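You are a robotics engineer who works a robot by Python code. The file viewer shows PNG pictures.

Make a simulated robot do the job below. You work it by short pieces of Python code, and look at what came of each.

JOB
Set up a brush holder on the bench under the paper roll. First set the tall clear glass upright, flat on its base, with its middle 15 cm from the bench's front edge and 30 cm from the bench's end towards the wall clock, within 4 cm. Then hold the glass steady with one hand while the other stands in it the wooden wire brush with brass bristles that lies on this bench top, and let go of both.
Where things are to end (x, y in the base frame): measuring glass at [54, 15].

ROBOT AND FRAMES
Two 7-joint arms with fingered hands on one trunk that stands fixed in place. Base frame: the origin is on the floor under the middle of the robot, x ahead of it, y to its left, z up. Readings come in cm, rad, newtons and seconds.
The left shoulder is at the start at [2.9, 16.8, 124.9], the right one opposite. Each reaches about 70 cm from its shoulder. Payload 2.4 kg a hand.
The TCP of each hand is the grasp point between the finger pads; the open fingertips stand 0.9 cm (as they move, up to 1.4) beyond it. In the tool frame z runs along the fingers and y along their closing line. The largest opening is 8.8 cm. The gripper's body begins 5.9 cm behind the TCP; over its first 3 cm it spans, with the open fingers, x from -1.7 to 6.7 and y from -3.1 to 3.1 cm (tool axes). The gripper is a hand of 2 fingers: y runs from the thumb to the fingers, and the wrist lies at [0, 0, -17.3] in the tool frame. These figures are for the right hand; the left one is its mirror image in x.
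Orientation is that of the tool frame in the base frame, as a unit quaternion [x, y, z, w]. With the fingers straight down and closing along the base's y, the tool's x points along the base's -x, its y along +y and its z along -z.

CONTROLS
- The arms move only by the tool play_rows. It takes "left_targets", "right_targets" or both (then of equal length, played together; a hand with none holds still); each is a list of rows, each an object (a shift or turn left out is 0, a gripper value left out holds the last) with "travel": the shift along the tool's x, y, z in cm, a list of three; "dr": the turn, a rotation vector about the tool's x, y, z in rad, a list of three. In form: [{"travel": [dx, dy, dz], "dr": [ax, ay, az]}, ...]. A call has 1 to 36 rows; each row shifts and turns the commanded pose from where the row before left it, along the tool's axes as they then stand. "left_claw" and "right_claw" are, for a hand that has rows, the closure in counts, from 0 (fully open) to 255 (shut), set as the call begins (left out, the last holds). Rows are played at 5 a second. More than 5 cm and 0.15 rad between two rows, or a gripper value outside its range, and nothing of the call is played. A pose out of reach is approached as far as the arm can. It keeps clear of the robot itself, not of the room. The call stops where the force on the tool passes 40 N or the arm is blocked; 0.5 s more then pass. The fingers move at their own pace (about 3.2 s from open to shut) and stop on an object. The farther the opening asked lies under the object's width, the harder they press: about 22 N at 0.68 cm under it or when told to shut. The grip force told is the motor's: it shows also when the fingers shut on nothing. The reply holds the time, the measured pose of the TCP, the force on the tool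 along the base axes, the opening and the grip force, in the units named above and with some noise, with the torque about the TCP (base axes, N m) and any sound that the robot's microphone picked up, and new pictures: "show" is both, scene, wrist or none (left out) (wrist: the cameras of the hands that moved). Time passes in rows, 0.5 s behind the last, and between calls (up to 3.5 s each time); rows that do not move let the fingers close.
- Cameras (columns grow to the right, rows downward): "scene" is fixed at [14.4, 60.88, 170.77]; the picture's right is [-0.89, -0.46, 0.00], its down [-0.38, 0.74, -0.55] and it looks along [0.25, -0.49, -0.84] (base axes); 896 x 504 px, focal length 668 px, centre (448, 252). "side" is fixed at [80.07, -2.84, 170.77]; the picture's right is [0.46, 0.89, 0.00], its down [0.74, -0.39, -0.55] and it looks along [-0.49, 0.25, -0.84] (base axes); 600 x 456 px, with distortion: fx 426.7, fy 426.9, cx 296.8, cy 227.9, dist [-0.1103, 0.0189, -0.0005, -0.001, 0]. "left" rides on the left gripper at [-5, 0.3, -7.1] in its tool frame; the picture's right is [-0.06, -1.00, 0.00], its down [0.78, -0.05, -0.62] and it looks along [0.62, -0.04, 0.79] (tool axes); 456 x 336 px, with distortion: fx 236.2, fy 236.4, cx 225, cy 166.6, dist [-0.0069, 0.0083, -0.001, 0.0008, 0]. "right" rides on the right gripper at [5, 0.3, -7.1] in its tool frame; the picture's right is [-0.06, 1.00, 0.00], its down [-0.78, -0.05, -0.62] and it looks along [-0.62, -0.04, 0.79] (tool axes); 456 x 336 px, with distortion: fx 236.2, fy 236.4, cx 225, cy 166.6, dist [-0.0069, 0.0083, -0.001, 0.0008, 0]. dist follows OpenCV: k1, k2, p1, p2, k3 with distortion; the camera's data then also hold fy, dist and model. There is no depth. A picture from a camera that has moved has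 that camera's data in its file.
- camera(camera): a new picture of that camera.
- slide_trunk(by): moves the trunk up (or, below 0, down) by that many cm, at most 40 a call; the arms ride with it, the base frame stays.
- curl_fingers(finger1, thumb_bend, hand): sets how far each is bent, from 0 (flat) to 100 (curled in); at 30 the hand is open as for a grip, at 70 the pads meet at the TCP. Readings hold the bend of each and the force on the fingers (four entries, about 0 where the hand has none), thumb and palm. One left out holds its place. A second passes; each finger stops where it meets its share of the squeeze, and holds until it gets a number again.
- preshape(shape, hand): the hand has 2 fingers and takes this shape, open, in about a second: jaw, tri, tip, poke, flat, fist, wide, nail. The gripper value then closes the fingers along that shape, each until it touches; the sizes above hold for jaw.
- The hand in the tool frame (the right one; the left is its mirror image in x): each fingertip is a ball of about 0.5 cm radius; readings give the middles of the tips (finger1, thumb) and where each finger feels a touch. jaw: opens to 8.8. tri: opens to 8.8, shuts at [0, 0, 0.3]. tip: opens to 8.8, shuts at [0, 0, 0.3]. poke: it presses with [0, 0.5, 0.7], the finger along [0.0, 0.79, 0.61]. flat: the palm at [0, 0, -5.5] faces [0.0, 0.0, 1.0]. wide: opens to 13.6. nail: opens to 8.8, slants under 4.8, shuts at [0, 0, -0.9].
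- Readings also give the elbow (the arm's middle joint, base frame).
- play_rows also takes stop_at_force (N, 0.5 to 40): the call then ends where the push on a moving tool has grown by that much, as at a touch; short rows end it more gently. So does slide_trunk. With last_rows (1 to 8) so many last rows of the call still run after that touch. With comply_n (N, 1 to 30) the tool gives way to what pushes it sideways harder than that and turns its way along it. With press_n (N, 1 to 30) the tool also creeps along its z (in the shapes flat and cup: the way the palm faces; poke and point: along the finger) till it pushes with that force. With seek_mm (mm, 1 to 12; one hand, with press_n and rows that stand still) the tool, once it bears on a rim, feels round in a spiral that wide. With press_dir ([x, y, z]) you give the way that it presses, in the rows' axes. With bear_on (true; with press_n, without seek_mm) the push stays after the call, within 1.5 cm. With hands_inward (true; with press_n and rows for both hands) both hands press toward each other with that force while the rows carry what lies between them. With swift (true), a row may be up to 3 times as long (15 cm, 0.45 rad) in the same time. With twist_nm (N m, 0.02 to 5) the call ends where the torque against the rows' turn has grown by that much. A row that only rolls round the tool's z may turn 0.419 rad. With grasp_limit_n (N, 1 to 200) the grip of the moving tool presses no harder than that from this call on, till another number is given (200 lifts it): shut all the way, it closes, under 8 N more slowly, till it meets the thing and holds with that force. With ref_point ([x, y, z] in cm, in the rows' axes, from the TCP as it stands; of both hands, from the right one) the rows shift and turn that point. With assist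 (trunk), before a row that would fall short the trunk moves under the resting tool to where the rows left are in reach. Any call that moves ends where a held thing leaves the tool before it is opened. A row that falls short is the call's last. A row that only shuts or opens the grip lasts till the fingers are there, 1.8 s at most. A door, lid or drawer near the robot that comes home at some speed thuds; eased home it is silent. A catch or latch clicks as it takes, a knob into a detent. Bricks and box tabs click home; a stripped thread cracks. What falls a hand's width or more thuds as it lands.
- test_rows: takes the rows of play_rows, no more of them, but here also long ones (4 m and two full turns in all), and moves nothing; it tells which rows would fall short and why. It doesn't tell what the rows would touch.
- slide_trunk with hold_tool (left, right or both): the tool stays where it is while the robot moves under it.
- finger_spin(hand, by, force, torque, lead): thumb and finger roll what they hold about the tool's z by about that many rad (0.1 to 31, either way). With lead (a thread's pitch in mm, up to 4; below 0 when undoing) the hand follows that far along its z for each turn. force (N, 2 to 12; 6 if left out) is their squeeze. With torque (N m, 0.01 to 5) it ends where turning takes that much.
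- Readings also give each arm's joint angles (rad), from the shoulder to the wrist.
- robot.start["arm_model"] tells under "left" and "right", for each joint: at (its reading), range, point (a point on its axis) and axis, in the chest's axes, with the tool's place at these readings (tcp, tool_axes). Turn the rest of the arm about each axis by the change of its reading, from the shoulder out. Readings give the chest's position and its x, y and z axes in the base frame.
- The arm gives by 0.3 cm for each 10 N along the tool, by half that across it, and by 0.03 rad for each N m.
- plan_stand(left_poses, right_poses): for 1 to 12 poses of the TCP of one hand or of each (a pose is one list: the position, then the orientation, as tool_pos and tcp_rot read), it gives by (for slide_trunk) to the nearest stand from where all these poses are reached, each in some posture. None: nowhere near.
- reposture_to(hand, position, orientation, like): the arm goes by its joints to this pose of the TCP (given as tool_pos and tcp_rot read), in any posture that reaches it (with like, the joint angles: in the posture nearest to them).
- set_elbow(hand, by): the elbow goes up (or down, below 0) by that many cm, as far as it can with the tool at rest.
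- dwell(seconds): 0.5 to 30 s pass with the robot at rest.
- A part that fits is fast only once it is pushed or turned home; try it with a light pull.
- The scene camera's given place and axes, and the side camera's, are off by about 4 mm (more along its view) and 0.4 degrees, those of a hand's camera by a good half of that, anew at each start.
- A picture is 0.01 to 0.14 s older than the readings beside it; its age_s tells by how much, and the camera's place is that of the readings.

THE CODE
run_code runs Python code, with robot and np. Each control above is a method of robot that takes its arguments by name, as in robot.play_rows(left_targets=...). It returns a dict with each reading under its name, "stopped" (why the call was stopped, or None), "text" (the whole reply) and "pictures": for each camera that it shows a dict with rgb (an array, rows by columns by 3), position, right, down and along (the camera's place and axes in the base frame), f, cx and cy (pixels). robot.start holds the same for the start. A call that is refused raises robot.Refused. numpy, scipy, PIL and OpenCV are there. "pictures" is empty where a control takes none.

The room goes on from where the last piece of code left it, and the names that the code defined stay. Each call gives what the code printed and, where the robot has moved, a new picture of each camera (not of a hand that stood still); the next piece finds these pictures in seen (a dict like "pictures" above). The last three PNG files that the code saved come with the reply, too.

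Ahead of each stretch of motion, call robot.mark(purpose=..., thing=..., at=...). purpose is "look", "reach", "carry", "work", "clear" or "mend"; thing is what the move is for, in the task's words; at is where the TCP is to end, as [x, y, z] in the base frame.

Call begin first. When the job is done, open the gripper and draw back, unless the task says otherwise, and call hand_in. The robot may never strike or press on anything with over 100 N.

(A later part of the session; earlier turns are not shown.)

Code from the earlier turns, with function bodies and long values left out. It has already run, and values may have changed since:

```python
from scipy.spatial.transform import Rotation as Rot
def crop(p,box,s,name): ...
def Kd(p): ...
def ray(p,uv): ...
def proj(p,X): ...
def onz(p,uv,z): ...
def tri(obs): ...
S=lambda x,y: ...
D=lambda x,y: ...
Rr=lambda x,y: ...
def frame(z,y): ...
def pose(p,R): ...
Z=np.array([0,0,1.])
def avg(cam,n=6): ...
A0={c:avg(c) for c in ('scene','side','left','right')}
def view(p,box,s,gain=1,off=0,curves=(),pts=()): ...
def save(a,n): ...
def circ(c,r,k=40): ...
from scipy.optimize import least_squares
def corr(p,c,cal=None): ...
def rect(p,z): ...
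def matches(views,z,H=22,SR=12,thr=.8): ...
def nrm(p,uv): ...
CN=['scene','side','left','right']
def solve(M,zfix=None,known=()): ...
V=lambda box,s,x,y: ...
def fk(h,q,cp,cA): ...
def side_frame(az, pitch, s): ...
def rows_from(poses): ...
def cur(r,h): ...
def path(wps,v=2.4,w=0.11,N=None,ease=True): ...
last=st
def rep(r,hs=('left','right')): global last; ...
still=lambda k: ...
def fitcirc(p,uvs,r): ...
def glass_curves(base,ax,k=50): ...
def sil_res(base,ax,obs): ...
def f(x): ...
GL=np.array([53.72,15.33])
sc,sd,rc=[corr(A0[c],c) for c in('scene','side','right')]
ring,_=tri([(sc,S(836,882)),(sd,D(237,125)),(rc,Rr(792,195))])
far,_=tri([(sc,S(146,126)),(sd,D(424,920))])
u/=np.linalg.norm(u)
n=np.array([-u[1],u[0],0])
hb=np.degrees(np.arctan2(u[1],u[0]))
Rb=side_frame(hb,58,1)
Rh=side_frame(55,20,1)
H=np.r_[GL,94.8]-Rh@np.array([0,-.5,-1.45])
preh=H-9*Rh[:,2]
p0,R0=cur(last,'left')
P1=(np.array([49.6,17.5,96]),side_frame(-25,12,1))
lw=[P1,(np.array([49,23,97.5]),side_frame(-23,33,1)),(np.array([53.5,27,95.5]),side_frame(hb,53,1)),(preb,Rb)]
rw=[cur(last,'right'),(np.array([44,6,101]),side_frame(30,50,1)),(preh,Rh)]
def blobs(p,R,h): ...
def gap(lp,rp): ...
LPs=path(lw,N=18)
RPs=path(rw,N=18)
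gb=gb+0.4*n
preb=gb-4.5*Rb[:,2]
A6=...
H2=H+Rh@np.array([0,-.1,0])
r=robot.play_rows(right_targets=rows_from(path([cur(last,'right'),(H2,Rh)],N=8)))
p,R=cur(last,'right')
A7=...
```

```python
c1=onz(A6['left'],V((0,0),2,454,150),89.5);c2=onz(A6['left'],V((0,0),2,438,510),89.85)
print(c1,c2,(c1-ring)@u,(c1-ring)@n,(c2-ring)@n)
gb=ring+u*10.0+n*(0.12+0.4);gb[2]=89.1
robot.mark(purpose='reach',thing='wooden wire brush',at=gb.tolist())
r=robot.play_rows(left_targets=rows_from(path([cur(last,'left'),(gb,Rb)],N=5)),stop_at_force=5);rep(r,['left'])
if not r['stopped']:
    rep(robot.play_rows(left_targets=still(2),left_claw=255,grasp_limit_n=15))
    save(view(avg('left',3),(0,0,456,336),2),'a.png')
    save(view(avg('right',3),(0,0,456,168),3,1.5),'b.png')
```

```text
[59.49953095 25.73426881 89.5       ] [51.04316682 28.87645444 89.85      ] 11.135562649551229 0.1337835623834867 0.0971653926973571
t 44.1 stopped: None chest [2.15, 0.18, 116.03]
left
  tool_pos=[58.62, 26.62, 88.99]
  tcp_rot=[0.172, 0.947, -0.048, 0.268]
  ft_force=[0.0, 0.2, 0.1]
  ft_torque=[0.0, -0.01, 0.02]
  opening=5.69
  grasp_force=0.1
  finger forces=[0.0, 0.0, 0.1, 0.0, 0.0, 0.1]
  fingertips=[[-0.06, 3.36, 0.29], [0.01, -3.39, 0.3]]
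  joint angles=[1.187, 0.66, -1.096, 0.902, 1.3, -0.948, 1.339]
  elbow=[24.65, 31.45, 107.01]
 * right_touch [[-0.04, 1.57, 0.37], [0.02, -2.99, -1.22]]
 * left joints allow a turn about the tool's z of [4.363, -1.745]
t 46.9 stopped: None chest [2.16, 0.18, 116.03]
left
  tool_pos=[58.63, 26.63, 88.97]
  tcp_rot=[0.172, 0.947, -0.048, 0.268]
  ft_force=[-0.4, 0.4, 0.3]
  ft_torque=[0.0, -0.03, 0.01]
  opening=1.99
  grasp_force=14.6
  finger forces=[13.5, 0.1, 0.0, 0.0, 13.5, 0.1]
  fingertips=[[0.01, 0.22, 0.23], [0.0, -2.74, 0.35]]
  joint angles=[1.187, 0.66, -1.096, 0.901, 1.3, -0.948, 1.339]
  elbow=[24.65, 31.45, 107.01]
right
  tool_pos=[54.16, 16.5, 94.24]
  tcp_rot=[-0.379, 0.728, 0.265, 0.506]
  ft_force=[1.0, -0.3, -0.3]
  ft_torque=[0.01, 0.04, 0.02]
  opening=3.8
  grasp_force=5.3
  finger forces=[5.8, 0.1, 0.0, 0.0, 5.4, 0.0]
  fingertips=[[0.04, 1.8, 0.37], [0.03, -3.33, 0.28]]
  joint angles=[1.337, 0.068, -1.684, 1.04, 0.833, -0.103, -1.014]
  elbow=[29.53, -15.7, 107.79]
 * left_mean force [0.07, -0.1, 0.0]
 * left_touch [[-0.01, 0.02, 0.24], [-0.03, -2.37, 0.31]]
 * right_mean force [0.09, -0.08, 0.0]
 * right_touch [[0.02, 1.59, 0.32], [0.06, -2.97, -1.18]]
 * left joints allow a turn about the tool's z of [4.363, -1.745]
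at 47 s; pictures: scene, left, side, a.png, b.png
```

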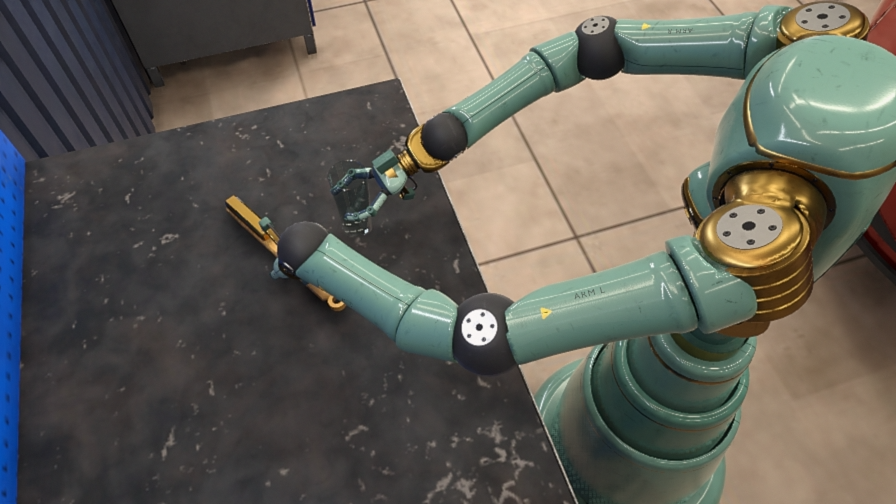

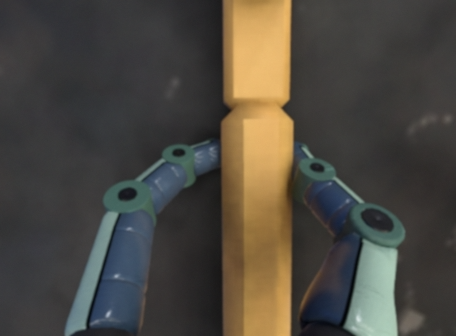

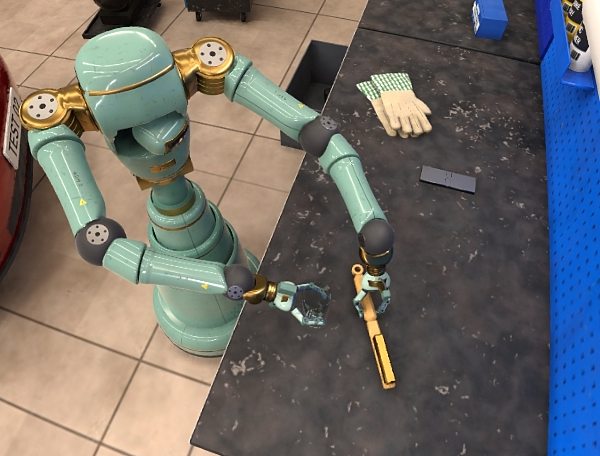

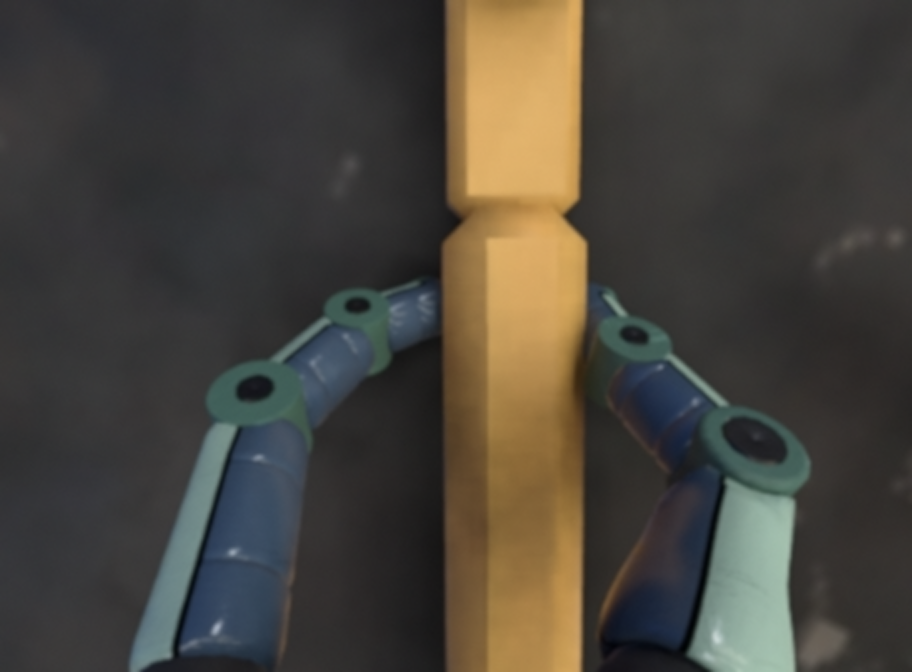

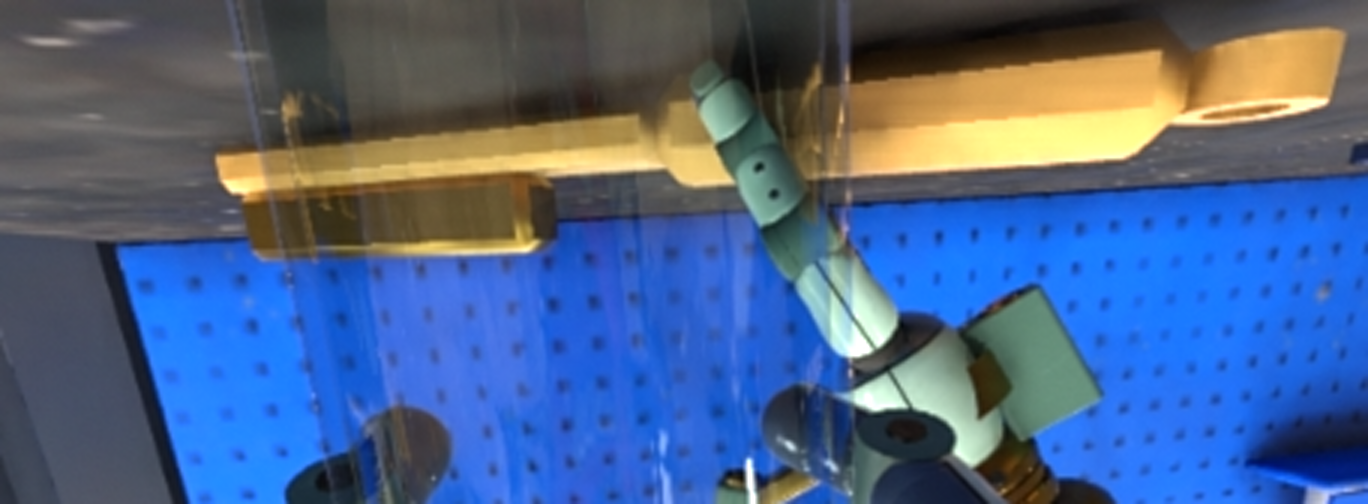

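```python
p0,R0=cur(last,'left')
robot.mark(purpose='carry',thing='wooden wire brush',at=(p0+[0,0,3]).tolist())
rep(robot.play_rows(left_targets=rows_from(path([(p0,R0),(p0+[-.3,0,3],R0)],N=5))),['left'])
save(view(avg('left',3),(0,0,456,336),2),'a.png')
save(view(avg('right',3),(0,0,456,200),3,1.5),'b.png')
```

```text
t 48.3 stopped: None chest [2.16, 0.19, 116.03]
left
  tool_pos=[58.46, 26.6, 91.97]
  tcp_rot=[0.172, 0.947, -0.048, 0.268]
  ft_force=[-0.4, -0.1, -1.3]
  ft_torque=[-0.01, 0.02, 0.0]
  opening=1.9
  grasp_force=15.3
  finger forces=[13.9, 0.0, 0.1, 0.1, 14.1, 0.0]
  fingertips=[[0.01, 0.27, 0.29], [0.0, -2.74, 0.35]]
  joint angles=[1.223, 0.703, -1.086, 0.99, 1.286, -1.016, 1.393]
  elbow=[24.57, 32.41, 108.09]
 * left_touch [[0.09, -0.01, 0.34], [0.05, -2.42, 0.28]]
 * right_touch [[0.03, 1.52, 0.34], [0.03, -2.98, -1.22]]
 * left joints allow a turn about the tool's z of [4.363, -1.571]
at 48 s; pictures: scene, left, side, a.png, b.png
```

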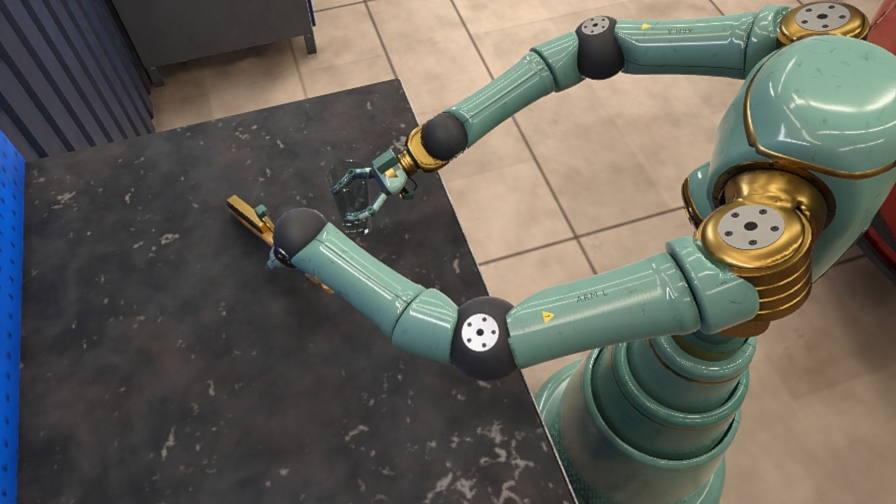

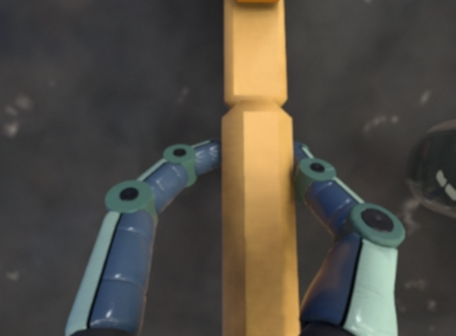

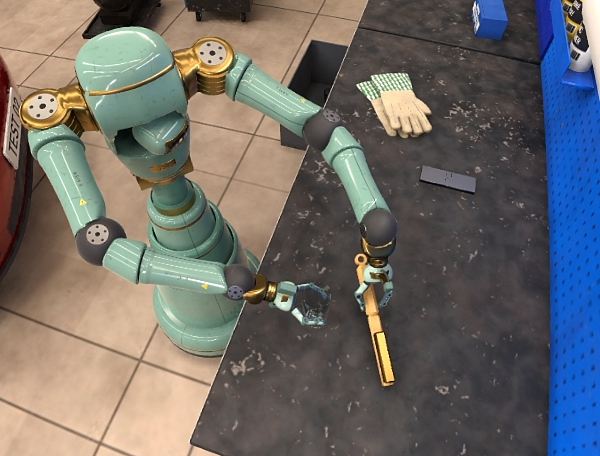

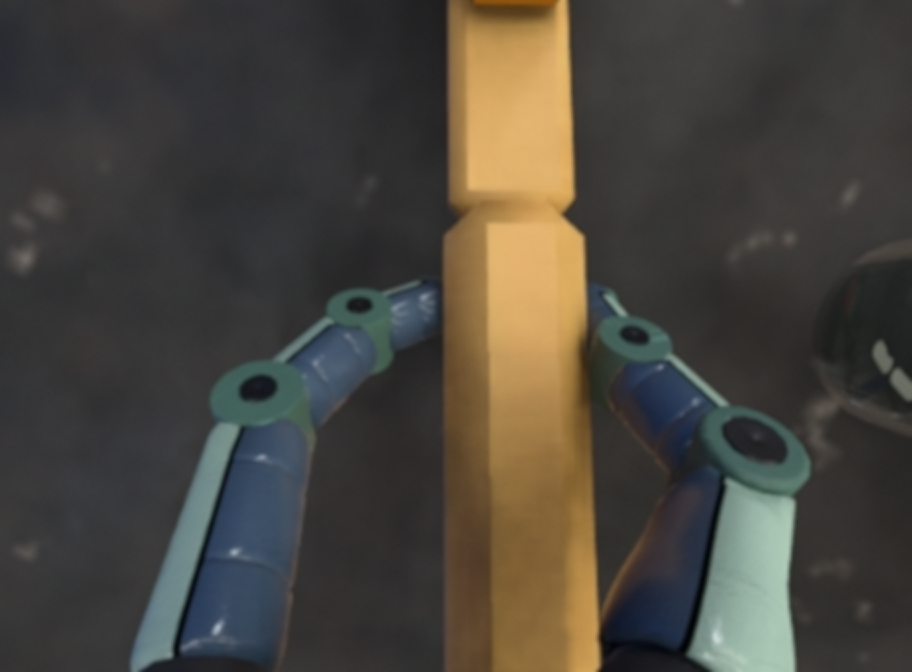

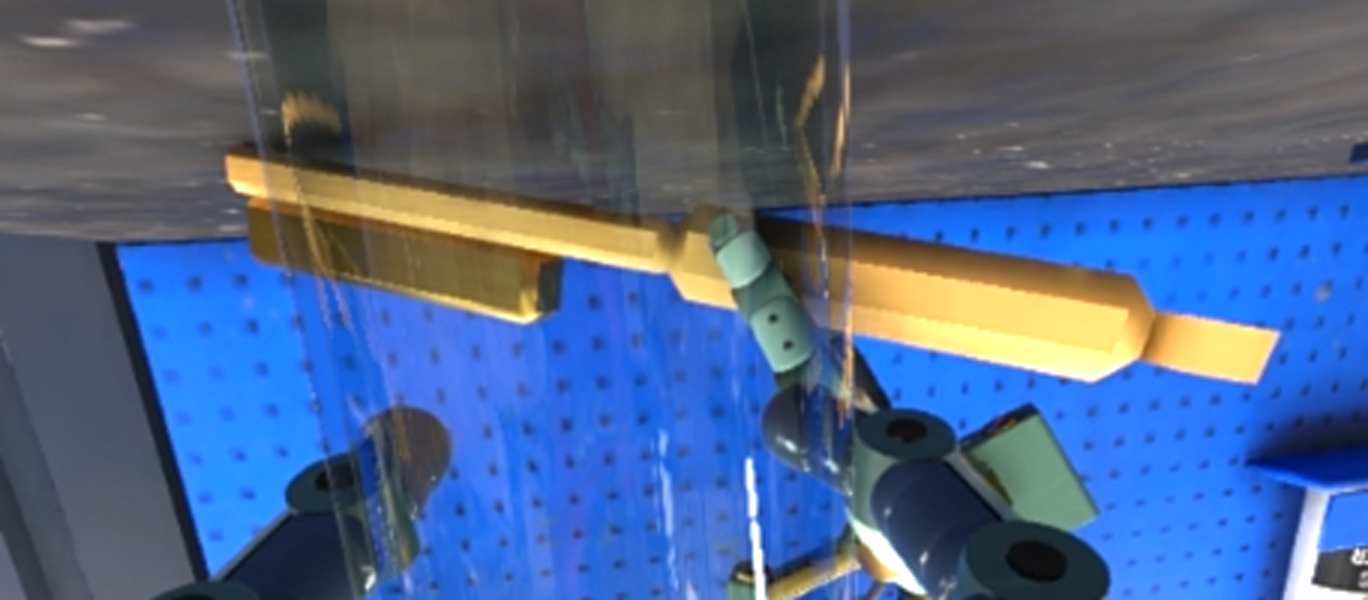

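```python
p0,R0=cur(last,'left')
W1=np.array([57.5,26.5,100.])
robot.mark(purpose='carry',thing='wooden wire brush',at=[53.1,14.1,118])
rep(robot.play_rows(left_targets=rows_from(path([(p0,R0),(p0+[.3,-.1,3],R0),(W1,R0)],N=8))),['left'])
A8={c:corr(avg(c,3),c) for c in CN}
save(view(A8['left'],(0,0,456,336),2),'a.png')
save(view(A8['right'],(0,0,456,336),2,1.5),'b.png')
save(view(A8['side'],(320,200,440,400),5),'c.png')
```

```text
t 50.3 stopped: None chest [2.16, 0.19, 115.98]
left
  tool_pos=[57.3, 26.46, 100.12]
  tcp_rot=[0.172, 0.947, -0.048, 0.268]
  ft_force=[-0.6, -0.4, -0.8]
  ft_torque=[0.05, 0.03, 0.01]
  opening=1.9
  grasp_force=15.3
  finger forces=[14.0, 0.0, 0.0, 0.1, 14.0, 0.0]
  fingertips=[[0.01, 0.27, 0.29], [0.0, -2.74, 0.35]]
  joint angles=[1.365, 0.796, -1.091, 1.175, 1.311, -1.197, 1.511]
  elbow=[23.92, 34.59, 111.59]
 * left_touch [[0.01, -0.02, 0.26], [-0.03, -2.4, 0.3]]
 * right_touch [[-0.08, 1.45, 0.3], [0.0, -2.94, -1.16]]
 * left joints allow a turn about the tool's z of [4.538, -1.571]
at 50 s; pictures: scene, left, side, a.png, b.png, c.png
```

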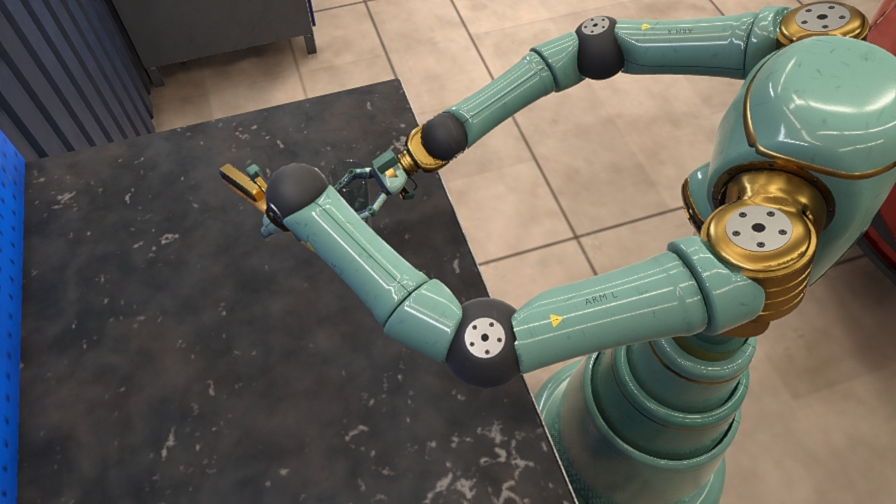

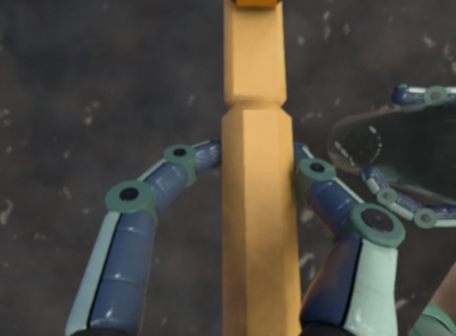

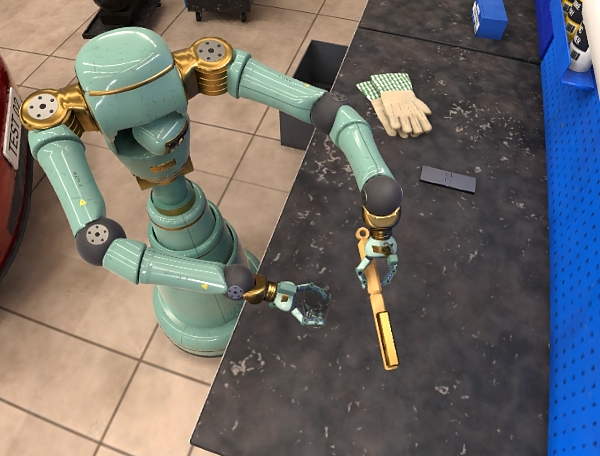

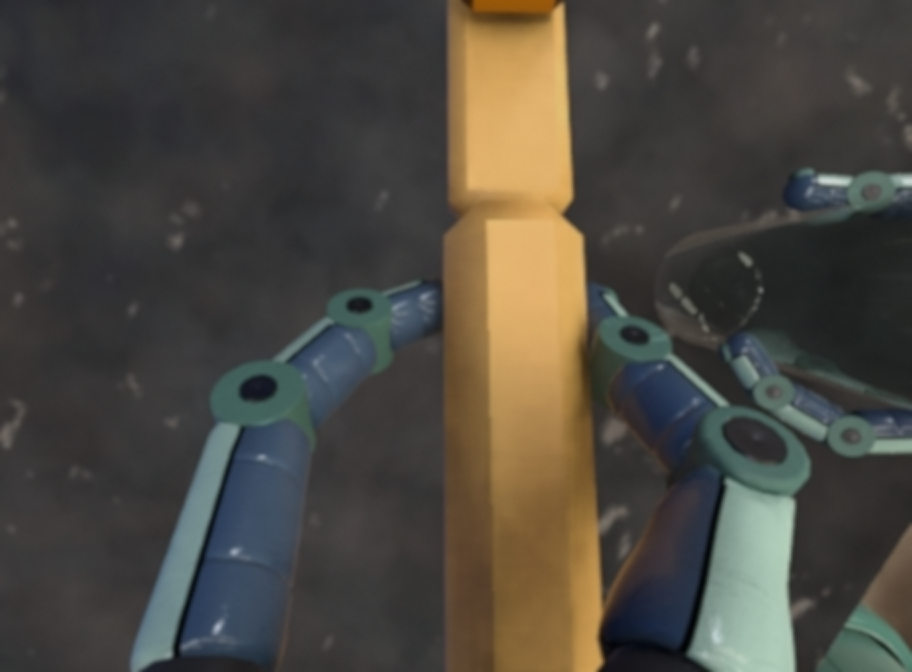

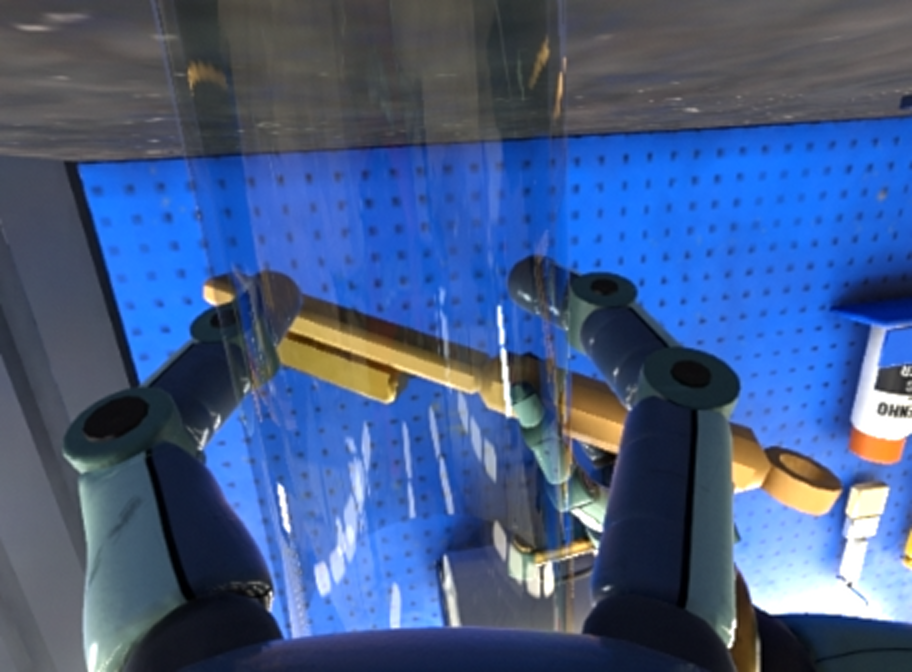

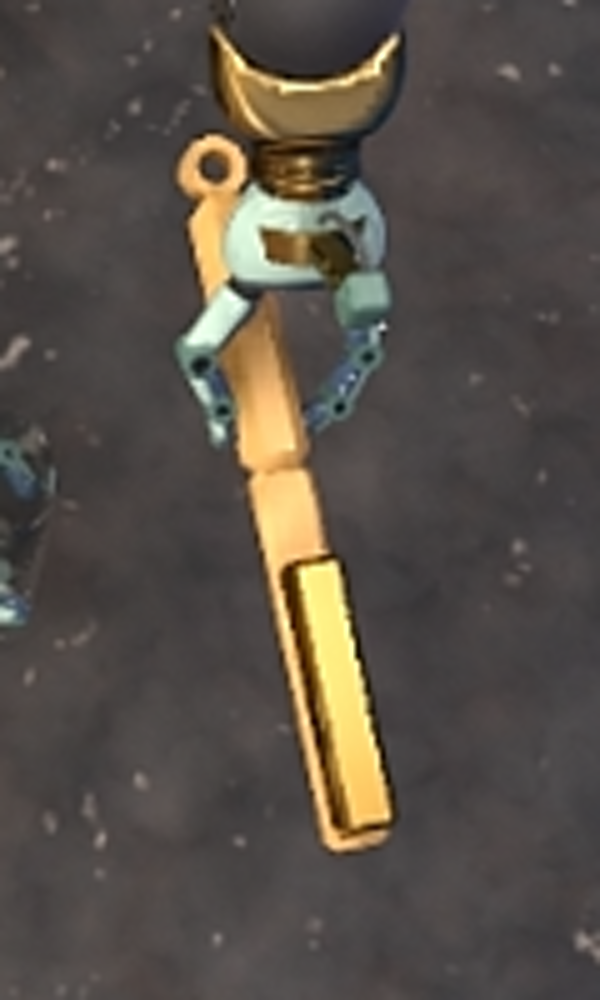

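```python
rg,e=tri([(A8['side'],V((320,200),5,213,167)),(A8['right'],V((0,0),2,802,480))]);print(rg,e)
tp,e=tri([(A8['side'],V((320,200),5,358,843)),(A8['right'],V((0,0),2,217,288))]);print(tp,e,np.linalg.norm(tp-rg))
p0,R0=cur(last,'left')
tipT=R0.T@(tp-p0);ringT=R0.T@(rg-p0);uT=(tipT-ringT)/np.linalg.norm(tipT-ringT);print(tipT,ringT,uT,np.degrees(np.arccos(uT[2])))
def align(R,vT,tgt):
    v=R@vT;c=np.cross(v,tgt);return Rot.from_rotvec(c/np.linalg.norm(c)*np.arctan2(np.linalg.norm(c),v@tgt)).as_matrix()@R
Ri=align(side_frame(-30,90-np.degrees(np.arccos(uT[2])),-1),uT,-Z)
RIM=np.array([53.6,15.15,99.9])
W4=RIM+[0,0,2.2]-Ri@tipT;print(W4)
rz=lambda d:Rot.from_euler('z',d,degrees=True).as_matrix()
wp=[(p0,R0),(np.array([56.5,25.5,108]),side_frame(-22,56,1)@rz(40)),(np.array([55,22,115.5]),side_frame(-25,52,1)@rz(100)),(np.array([53.8,17,118]),side_frame(-28,50,1)@rz(150)),(W4,Ri)]
ps=path(wp,v=2,w=.14)
rows=rows_from(ps);print(len(rows),max(np.linalg.norm(r['dr']) for r in rows))
for p,R in ps[::2]: print(p.round(1),(p+R@tipT).round(1))
print(robot.test_rows(left_targets=rows+rows_from([ps[-1],(W4-[0,0,13.5],Ri)]))['text'])
print(gap((W4-[0,0,13.5],Ri),cur(last,'right')))
```

```text
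[ 47.7   28.13 102.96] [0.06, 0.06]
[70.74 20.61 96.22] [0.16, 0.16] 25.155905867211374
[-10.42695116  -0.76044782  10.98938163] [ 6.66710588 -1.80542163 -7.43670975] [-0.67952461  0.0415399   0.73247576] 42.9056503288084
[ 53.05275238  13.8620318  117.20323667]
30 0.13438157960416242
[ 57.3  26.5 100.1] [70.7 20.6 96.2]
[ 57.2  26.4 101.1] [70.3 19.8 97.2]
[ 57.1  26.3 102.9] [69.4 18.4 98.9]
[ 56.8  26.  105.3] [ 67.7  16.3 101.1]
[ 56.5  25.5 107.9] [ 65.3  14.2 103. ]
[ 56.2  24.9 110.2] [ 62.7  12.6 104.3]
[ 55.8  24.1 112.3] [ 60.1  11.4 105.1]
[ 55.4  23.2 114.1] [ 57.5  10.8 105.5]
[ 55.   22.1 115.4] [ 55.2  10.8 105.3]
[ 54.7  20.8 116.4] [ 53.5  11.2 104.8]
[ 54.3  19.3 117.4] [ 52.2  11.8 104.4]
[ 54.   17.7 117.9] [ 51.6  12.6 103.9]
[ 53.6  16.3 118. ] [ 51.8  13.6 103.1]
[ 53.3  15.1 117.7] [ 52.5  14.5 102.6]
[ 53.2  14.3 117.4] [ 53.2  14.9 102.3]
[ 53.1  13.9 117.2] [ 53.6  15.1 102.1]
every row is in reach
left fingertips at the last pose, as now bent (base frame): [[53.2, 13.5, 103.4], [54.7, 16.0, 103.5]]
2.577266019333364
at 50 s; pictures: scene, side
```

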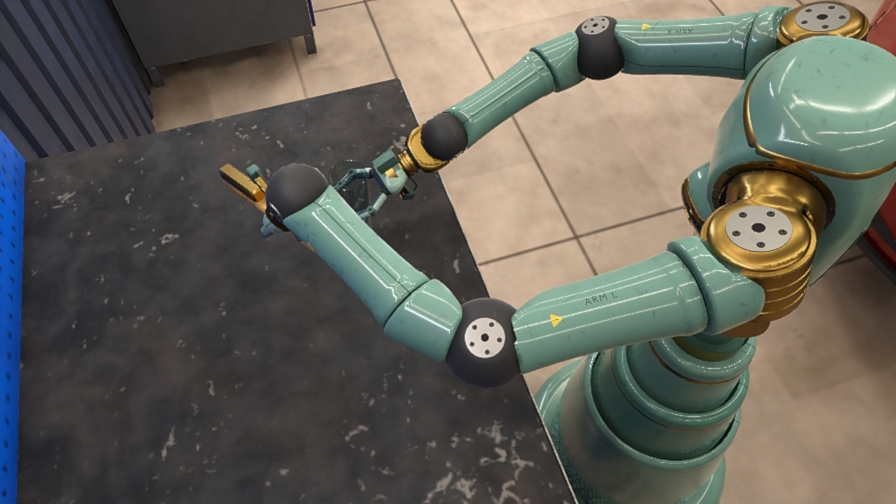

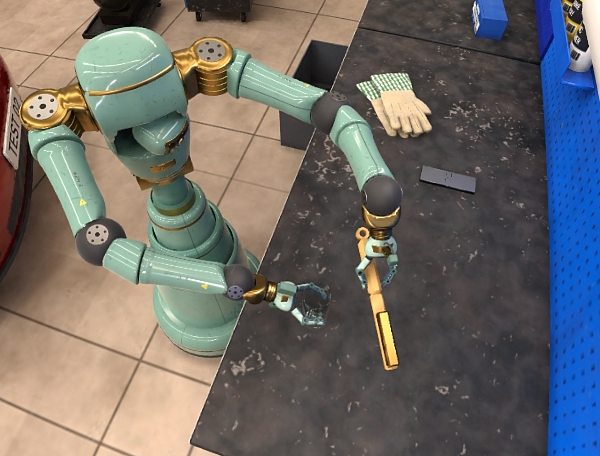

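```python
bT=R0.T@Z;bT-=uT*(bT@uT);bT/=np.linalg.norm(bT)
W4=RIM+[0,0,2.2]-Ri@(tipT+0.75*bT);print(W4,Ri@bT)
wp[-1]=(W4,Ri);wp[-2]=(np.array([54.4,17,118]),wp[-2][1])
robot.mark(purpose='carry',thing='wooden wire brush',at=W4.tolist())
rep(robot.play_rows(left_targets=rows_from(path(wp,v=2,w=.14))))
A9={c:corr(avg(c,4),c) for c in CN}
p,R=cur(last,'left')
cs=glass_curves(np.r_[RIM[:2],87.95],Z);pts=[p+R@tipT,p+R@ringT]
save(view(A9['right'],(0,0,456,336),2,1.5,0,cs,pts),'a.png')
save(view(A9['side'],(260,170,390,340),6,1.5,0,cs,pts),'b.png')
save(view(A9['scene'],(250,0,420,250),4,1.5,0,cs,pts),'c.png')
```

```text
[ 53.70704455  13.49542334 117.20323667] [-8.72389557e-01  4.88811273e-01  1.08372327e-16]
t 56.8 stopped: None chest [2.21, 0.1, 115.87]
left
  tool_pos=[53.74, 13.3, 117.09]
  tcp_rot=[0.898, -0.246, 0.358, 0.074]
  ft_force=[0.4, -0.1, -1.2]
  ft_torque=[-0.04, -0.01, 0.0]
  opening=1.9
  grasp_force=14.9
  finger forces=[13.5, 0.0, 0.0, 0.0, 13.6, 0.0]
  fingertips=[[0.01, 0.27, 0.29], [0.0, -2.74, 0.35]]
  joint angles=[1.723, 0.73, -1.162, 1.525, 1.372, -1.323, -1.316]
  elbow=[25.02, 33.0, 118.69]
right
  tool_pos=[54.16, 16.5, 94.24]
  tcp_rot=[-0.379, 0.728, 0.265, 0.506]
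  ft_force=[0.4, -0.9, -0.3]
  ft_torque=[0.0, 0.0, -0.01]
  opening=3.8
  grasp_force=5.1
  finger forces=[5.7, 0.0, 0.0, 0.0, 5.4, 0.0]
  fingertips=[[0.04, 1.8, 0.37], [0.03, -3.33, 0.28]]
  joint angles=[1.34, 0.068, -1.682, 1.045, 0.831, -0.106, -1.014]
  elbow=[29.55, -15.82, 107.24]
 * left_touch [[0.03, 0.02, 0.23], [0.02, -2.38, 0.25]]
 * right_touch [[0.02, 1.47, 0.35], [0.03, -3.05, -1.25]]
 * left joints allow a turn about the tool's z of [1.571, -4.363]
at 57 s; pictures: scene, left, side, a.png, b.png, c.png
```

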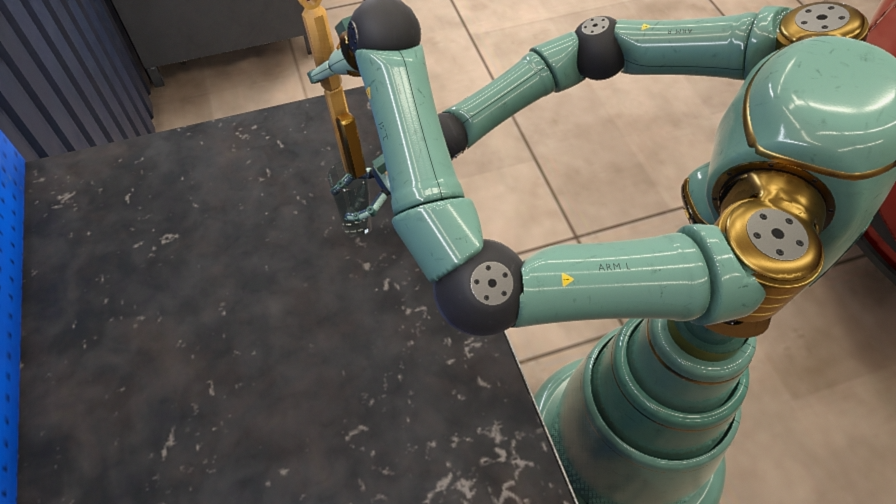

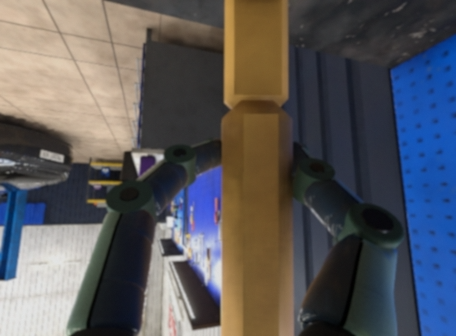

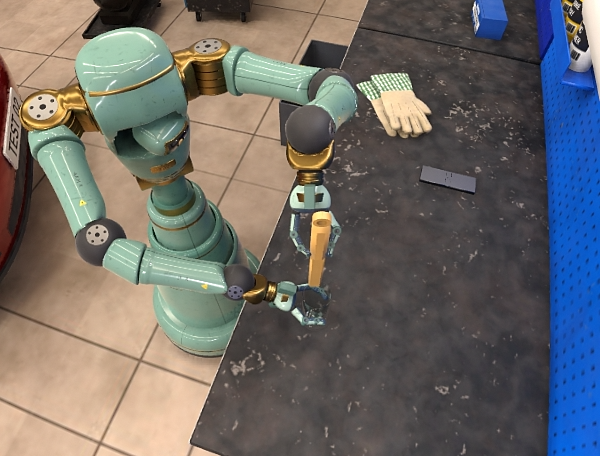

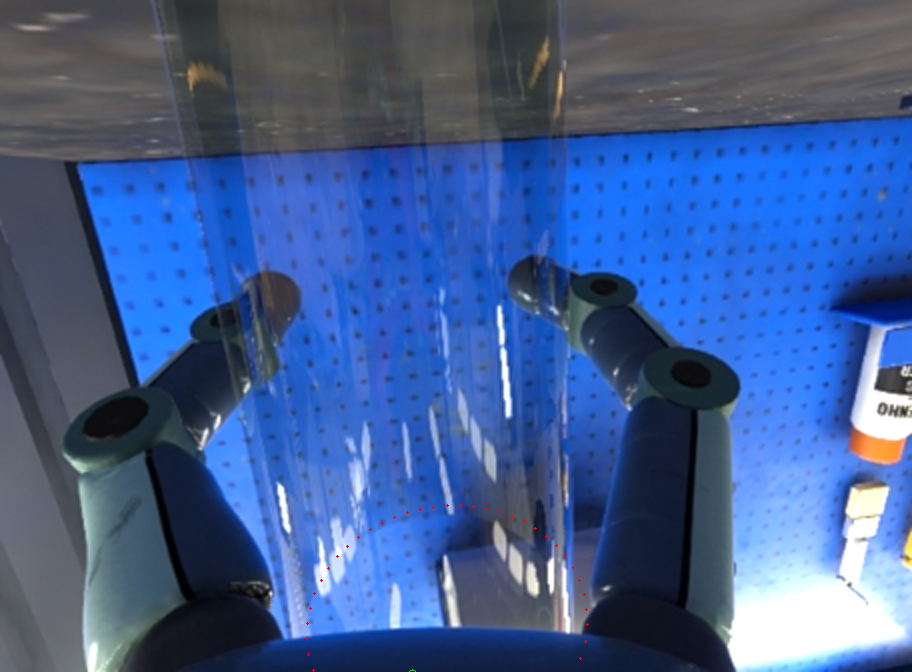

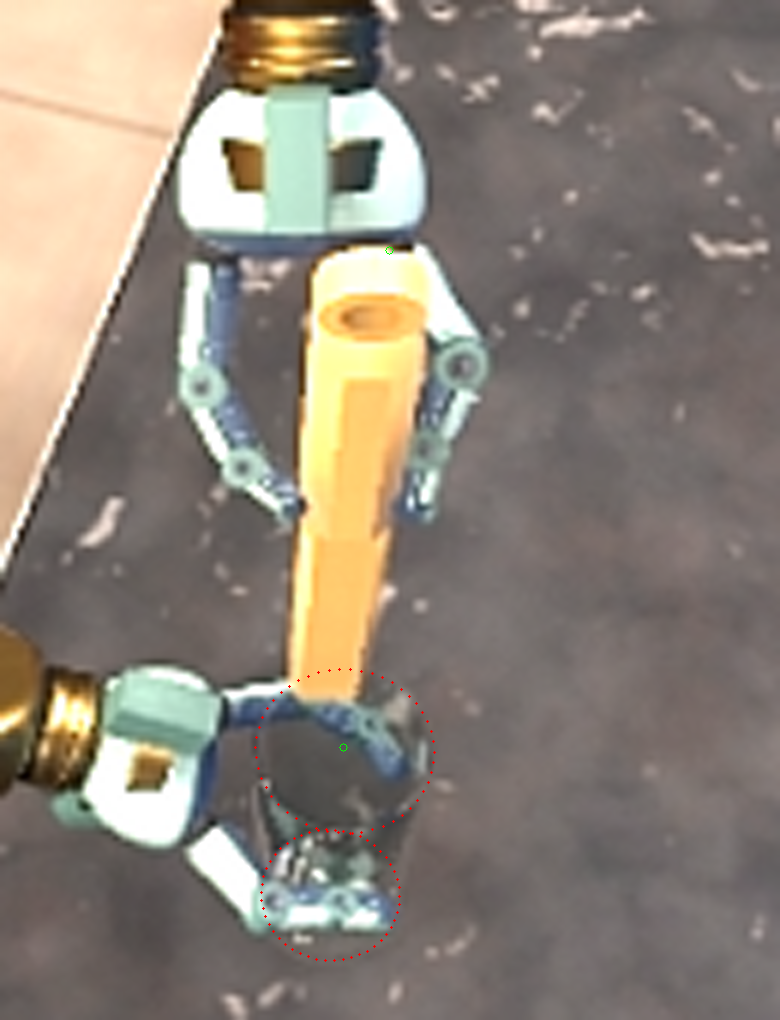

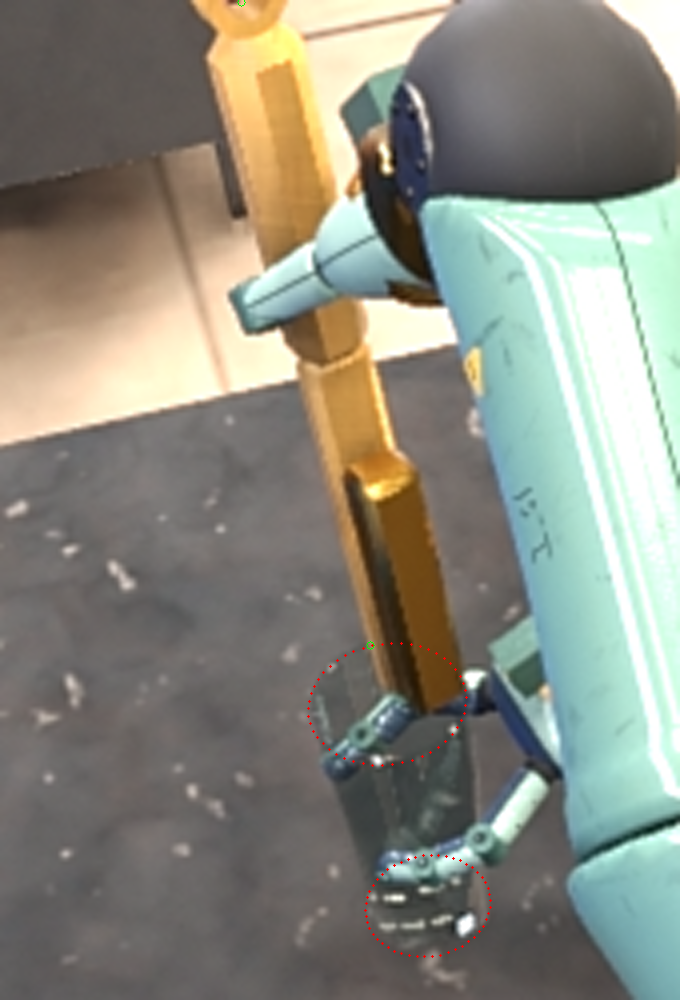

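```python
def box_edges(lo,hi,k=12):
    import itertools
    c=np.array(list(itertools.product(*zip(lo,hi))));E=[]
    for i in range(8):
        for j in range(i):
            if (c[i]!=c[j]).sum()==1:E.append(np.linspace(c[i],c[j],max(4,int(np.linalg.norm(c[i]-c[j])*3))))
    return np.vstack(E)
BM=[box_edges((11.75,-1.08,-.55),(25.05,1.08,.55)),box_edges((15.35,-.8,.55),(24.4,.8,2.43))]
def fitbrush(obs,p,R):
    B0=np.stack([R@uT,np.cross(R@bT,R@uT),R@bT],1);o0=p+R@ringT
    def f(x):
        B=B0@Rot.from_rotvec(x[3:]).as_matrix();o=o0+x[:3]
        return np.r_[np.concatenate([proj(c,o+B@np.array(m))[0]-uv for c,uv,m in obs]),x[3]/.1]
    s=least_squares(f,np.zeros(6));print(s.x.round(3),s.fun.round(2))
    return o0+s.x[:3],B0@Rot.from_rotvec(s.x[3:]).as_matrix()
obs=[(A9['side'],V((260,170),6,325,699),(25.05,0,-.55)),(A9['side'],V((260,170),6,366,317),(0,0,-.57)),
     (A9['scene'],V((250,0),4,445,705),(24.4,0,2.43)),(A9['scene'],V((250,0),4,391,490),(15.45,0,2.4))]
o,B=fitbrush(obs,p,R)
print('axis',B[:,0],'head centre',o+B@[24.7,0,.75],'grip in tool',R.T@(o+B@[10.1,0,0]-p))
rimc,e=tri([(A7['scene'],V((290,130),7,397,319)),(A7['side'],V((260,230),8,460,521))]);print(rimc,e)
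cs=[o+m@B.T for m in BM]+glass_curves(np.r_[rimc[:2],87.95],Z)
save(view(A9['side'],(285,250,350,335),11,1.3,0,cs),'b.png')
save(view(A9['scene'],(315,80,385,200),8,1.8,0,cs),'c.png')
save(view(A9['left'],(0,0,456,336),2,1,0,cs[:2]),'a.png')
```

```text
[ 0.628 -0.889 -0.195  0.034 -0.123  0.004] [ 0.08 -0.12  0.09  0.1  -0.25 -0.26  0.35  0.17  0.34]
axis [-0.10803828  0.0597224  -0.99235123] head centre [ 51.59770127  15.54174581 102.53134945] grip in tool [-0.44846573 -0.88661054 -0.14101354]
[53.64 15.13 99.92] [0.0, 0.0]
at 57 s; pictures: b.png, c.png, a.png
```

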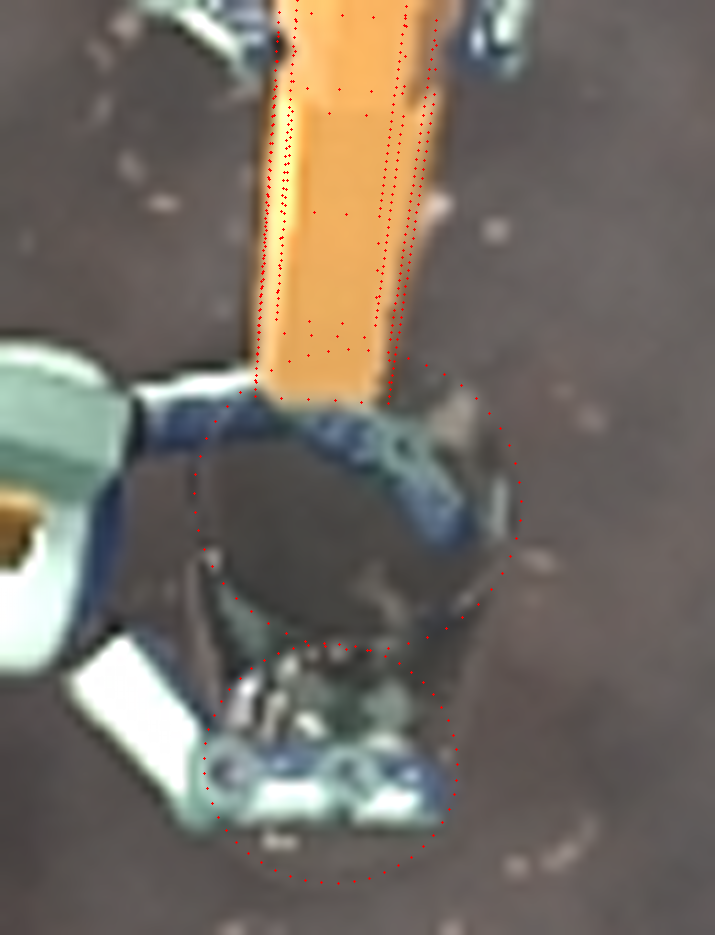

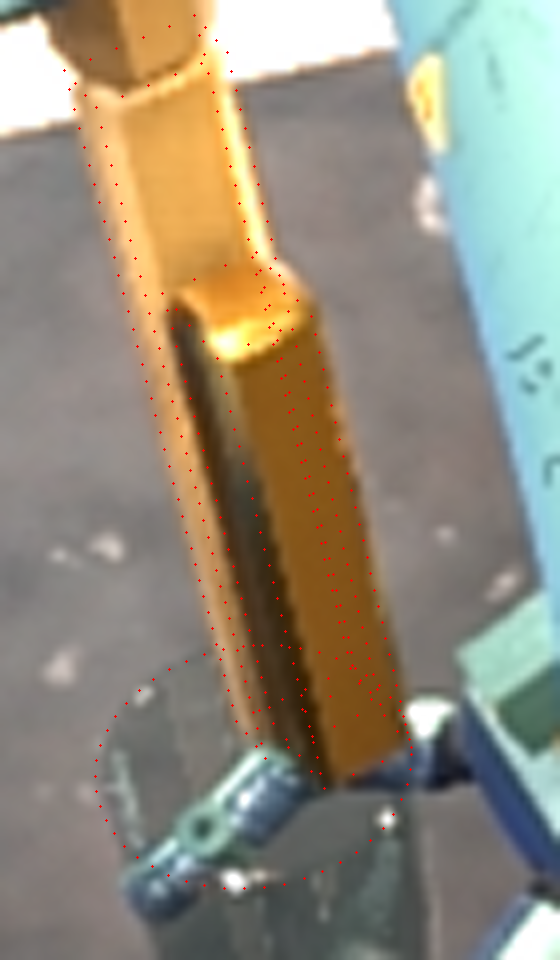

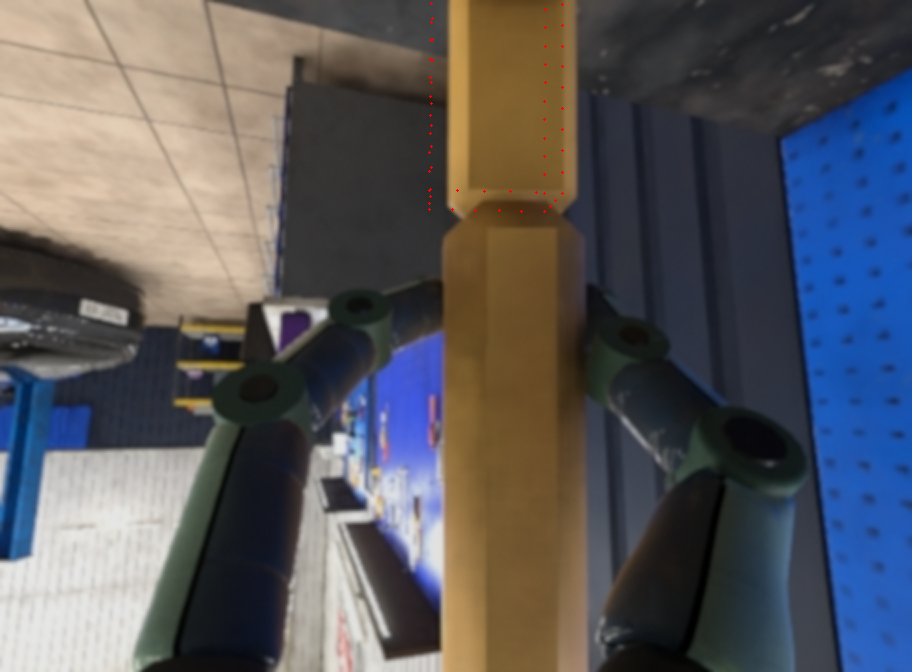

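```python
p,R=cur(last,'left')
uT=R.T@B[:,0];bT=R.T@B[:,2];ringT=R.T@(o-p)
headT=R.T@(o+B@[25.05,0,.8]-p)
R5=align(R,uT,-Z)
W5=np.r_[rimc[:2],100.7]-R5@headT;print(W5)
robot.mark(purpose='carry',thing='wooden wire brush',at=W5.tolist())
rep(robot.play_rows(left_targets=rows_from(path([(p,R),(W5,R5)],N=4))),['left'])
A10={c:corr(avg(c,4),c) for c in CN}
p,R=cur(last,'left')
B=np.stack([R@uT,np.cross(R@bT,R@uT),R@bT],1);o=p+R@ringT
print(p+R@headT)
cs=[o+m@B.T for m in BM]+glass_curves(np.r_[rimc[:2],87.95],Z)
pts=[o+B@[0,0,-.57]]
save(view(A10['side'],(285,205,350,335),8,1.3,0,cs,pts),'b.png')
save(view(A10['scene'],(315,90,385,210),8,1.8,0,cs),'c.png')
save(view(A10['right'],(100,200,330,336),4,1.5,0,cs),'a.png')
```

```text
[ 54.23250266  13.74301094 115.86262751]
t 57.8 stopped: None chest [2.2, 0.12, 115.87]
left
  tool_pos=[54.07, 13.87, 115.98]
  tcp_rot=[0.875, -0.239, 0.412, 0.087]
  ft_force=[1.0, -0.3, -0.6]
  ft_torque=[-0.03, 0.01, -0.01]
  opening=1.9
  grasp_force=15.3
  finger forces=[13.7, 0.0, 0.0, 0.0, 13.6, 0.0]
  fingertips=[[0.01, 0.27, 0.29], [0.0, -2.74, 0.35]]
  joint angles=[1.639, 0.801, -1.141, 1.618, 1.304, -1.171, -1.29]
  elbow=[24.44, 34.65, 117.1]
 * left_touch [[0.03, 0.02, 0.35], [0.01, -2.41, 0.36]]
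 * right_touch [[0.03, 1.47, 0.29], [0.02, -2.99, -1.25]]
 * left joints allow a turn about the tool's z of [1.745, -5.411]
[ 53.44327927  15.28018664 100.82088836]
at 58 s; pictures: scene, left, side, b.png, c.png, a.png
```

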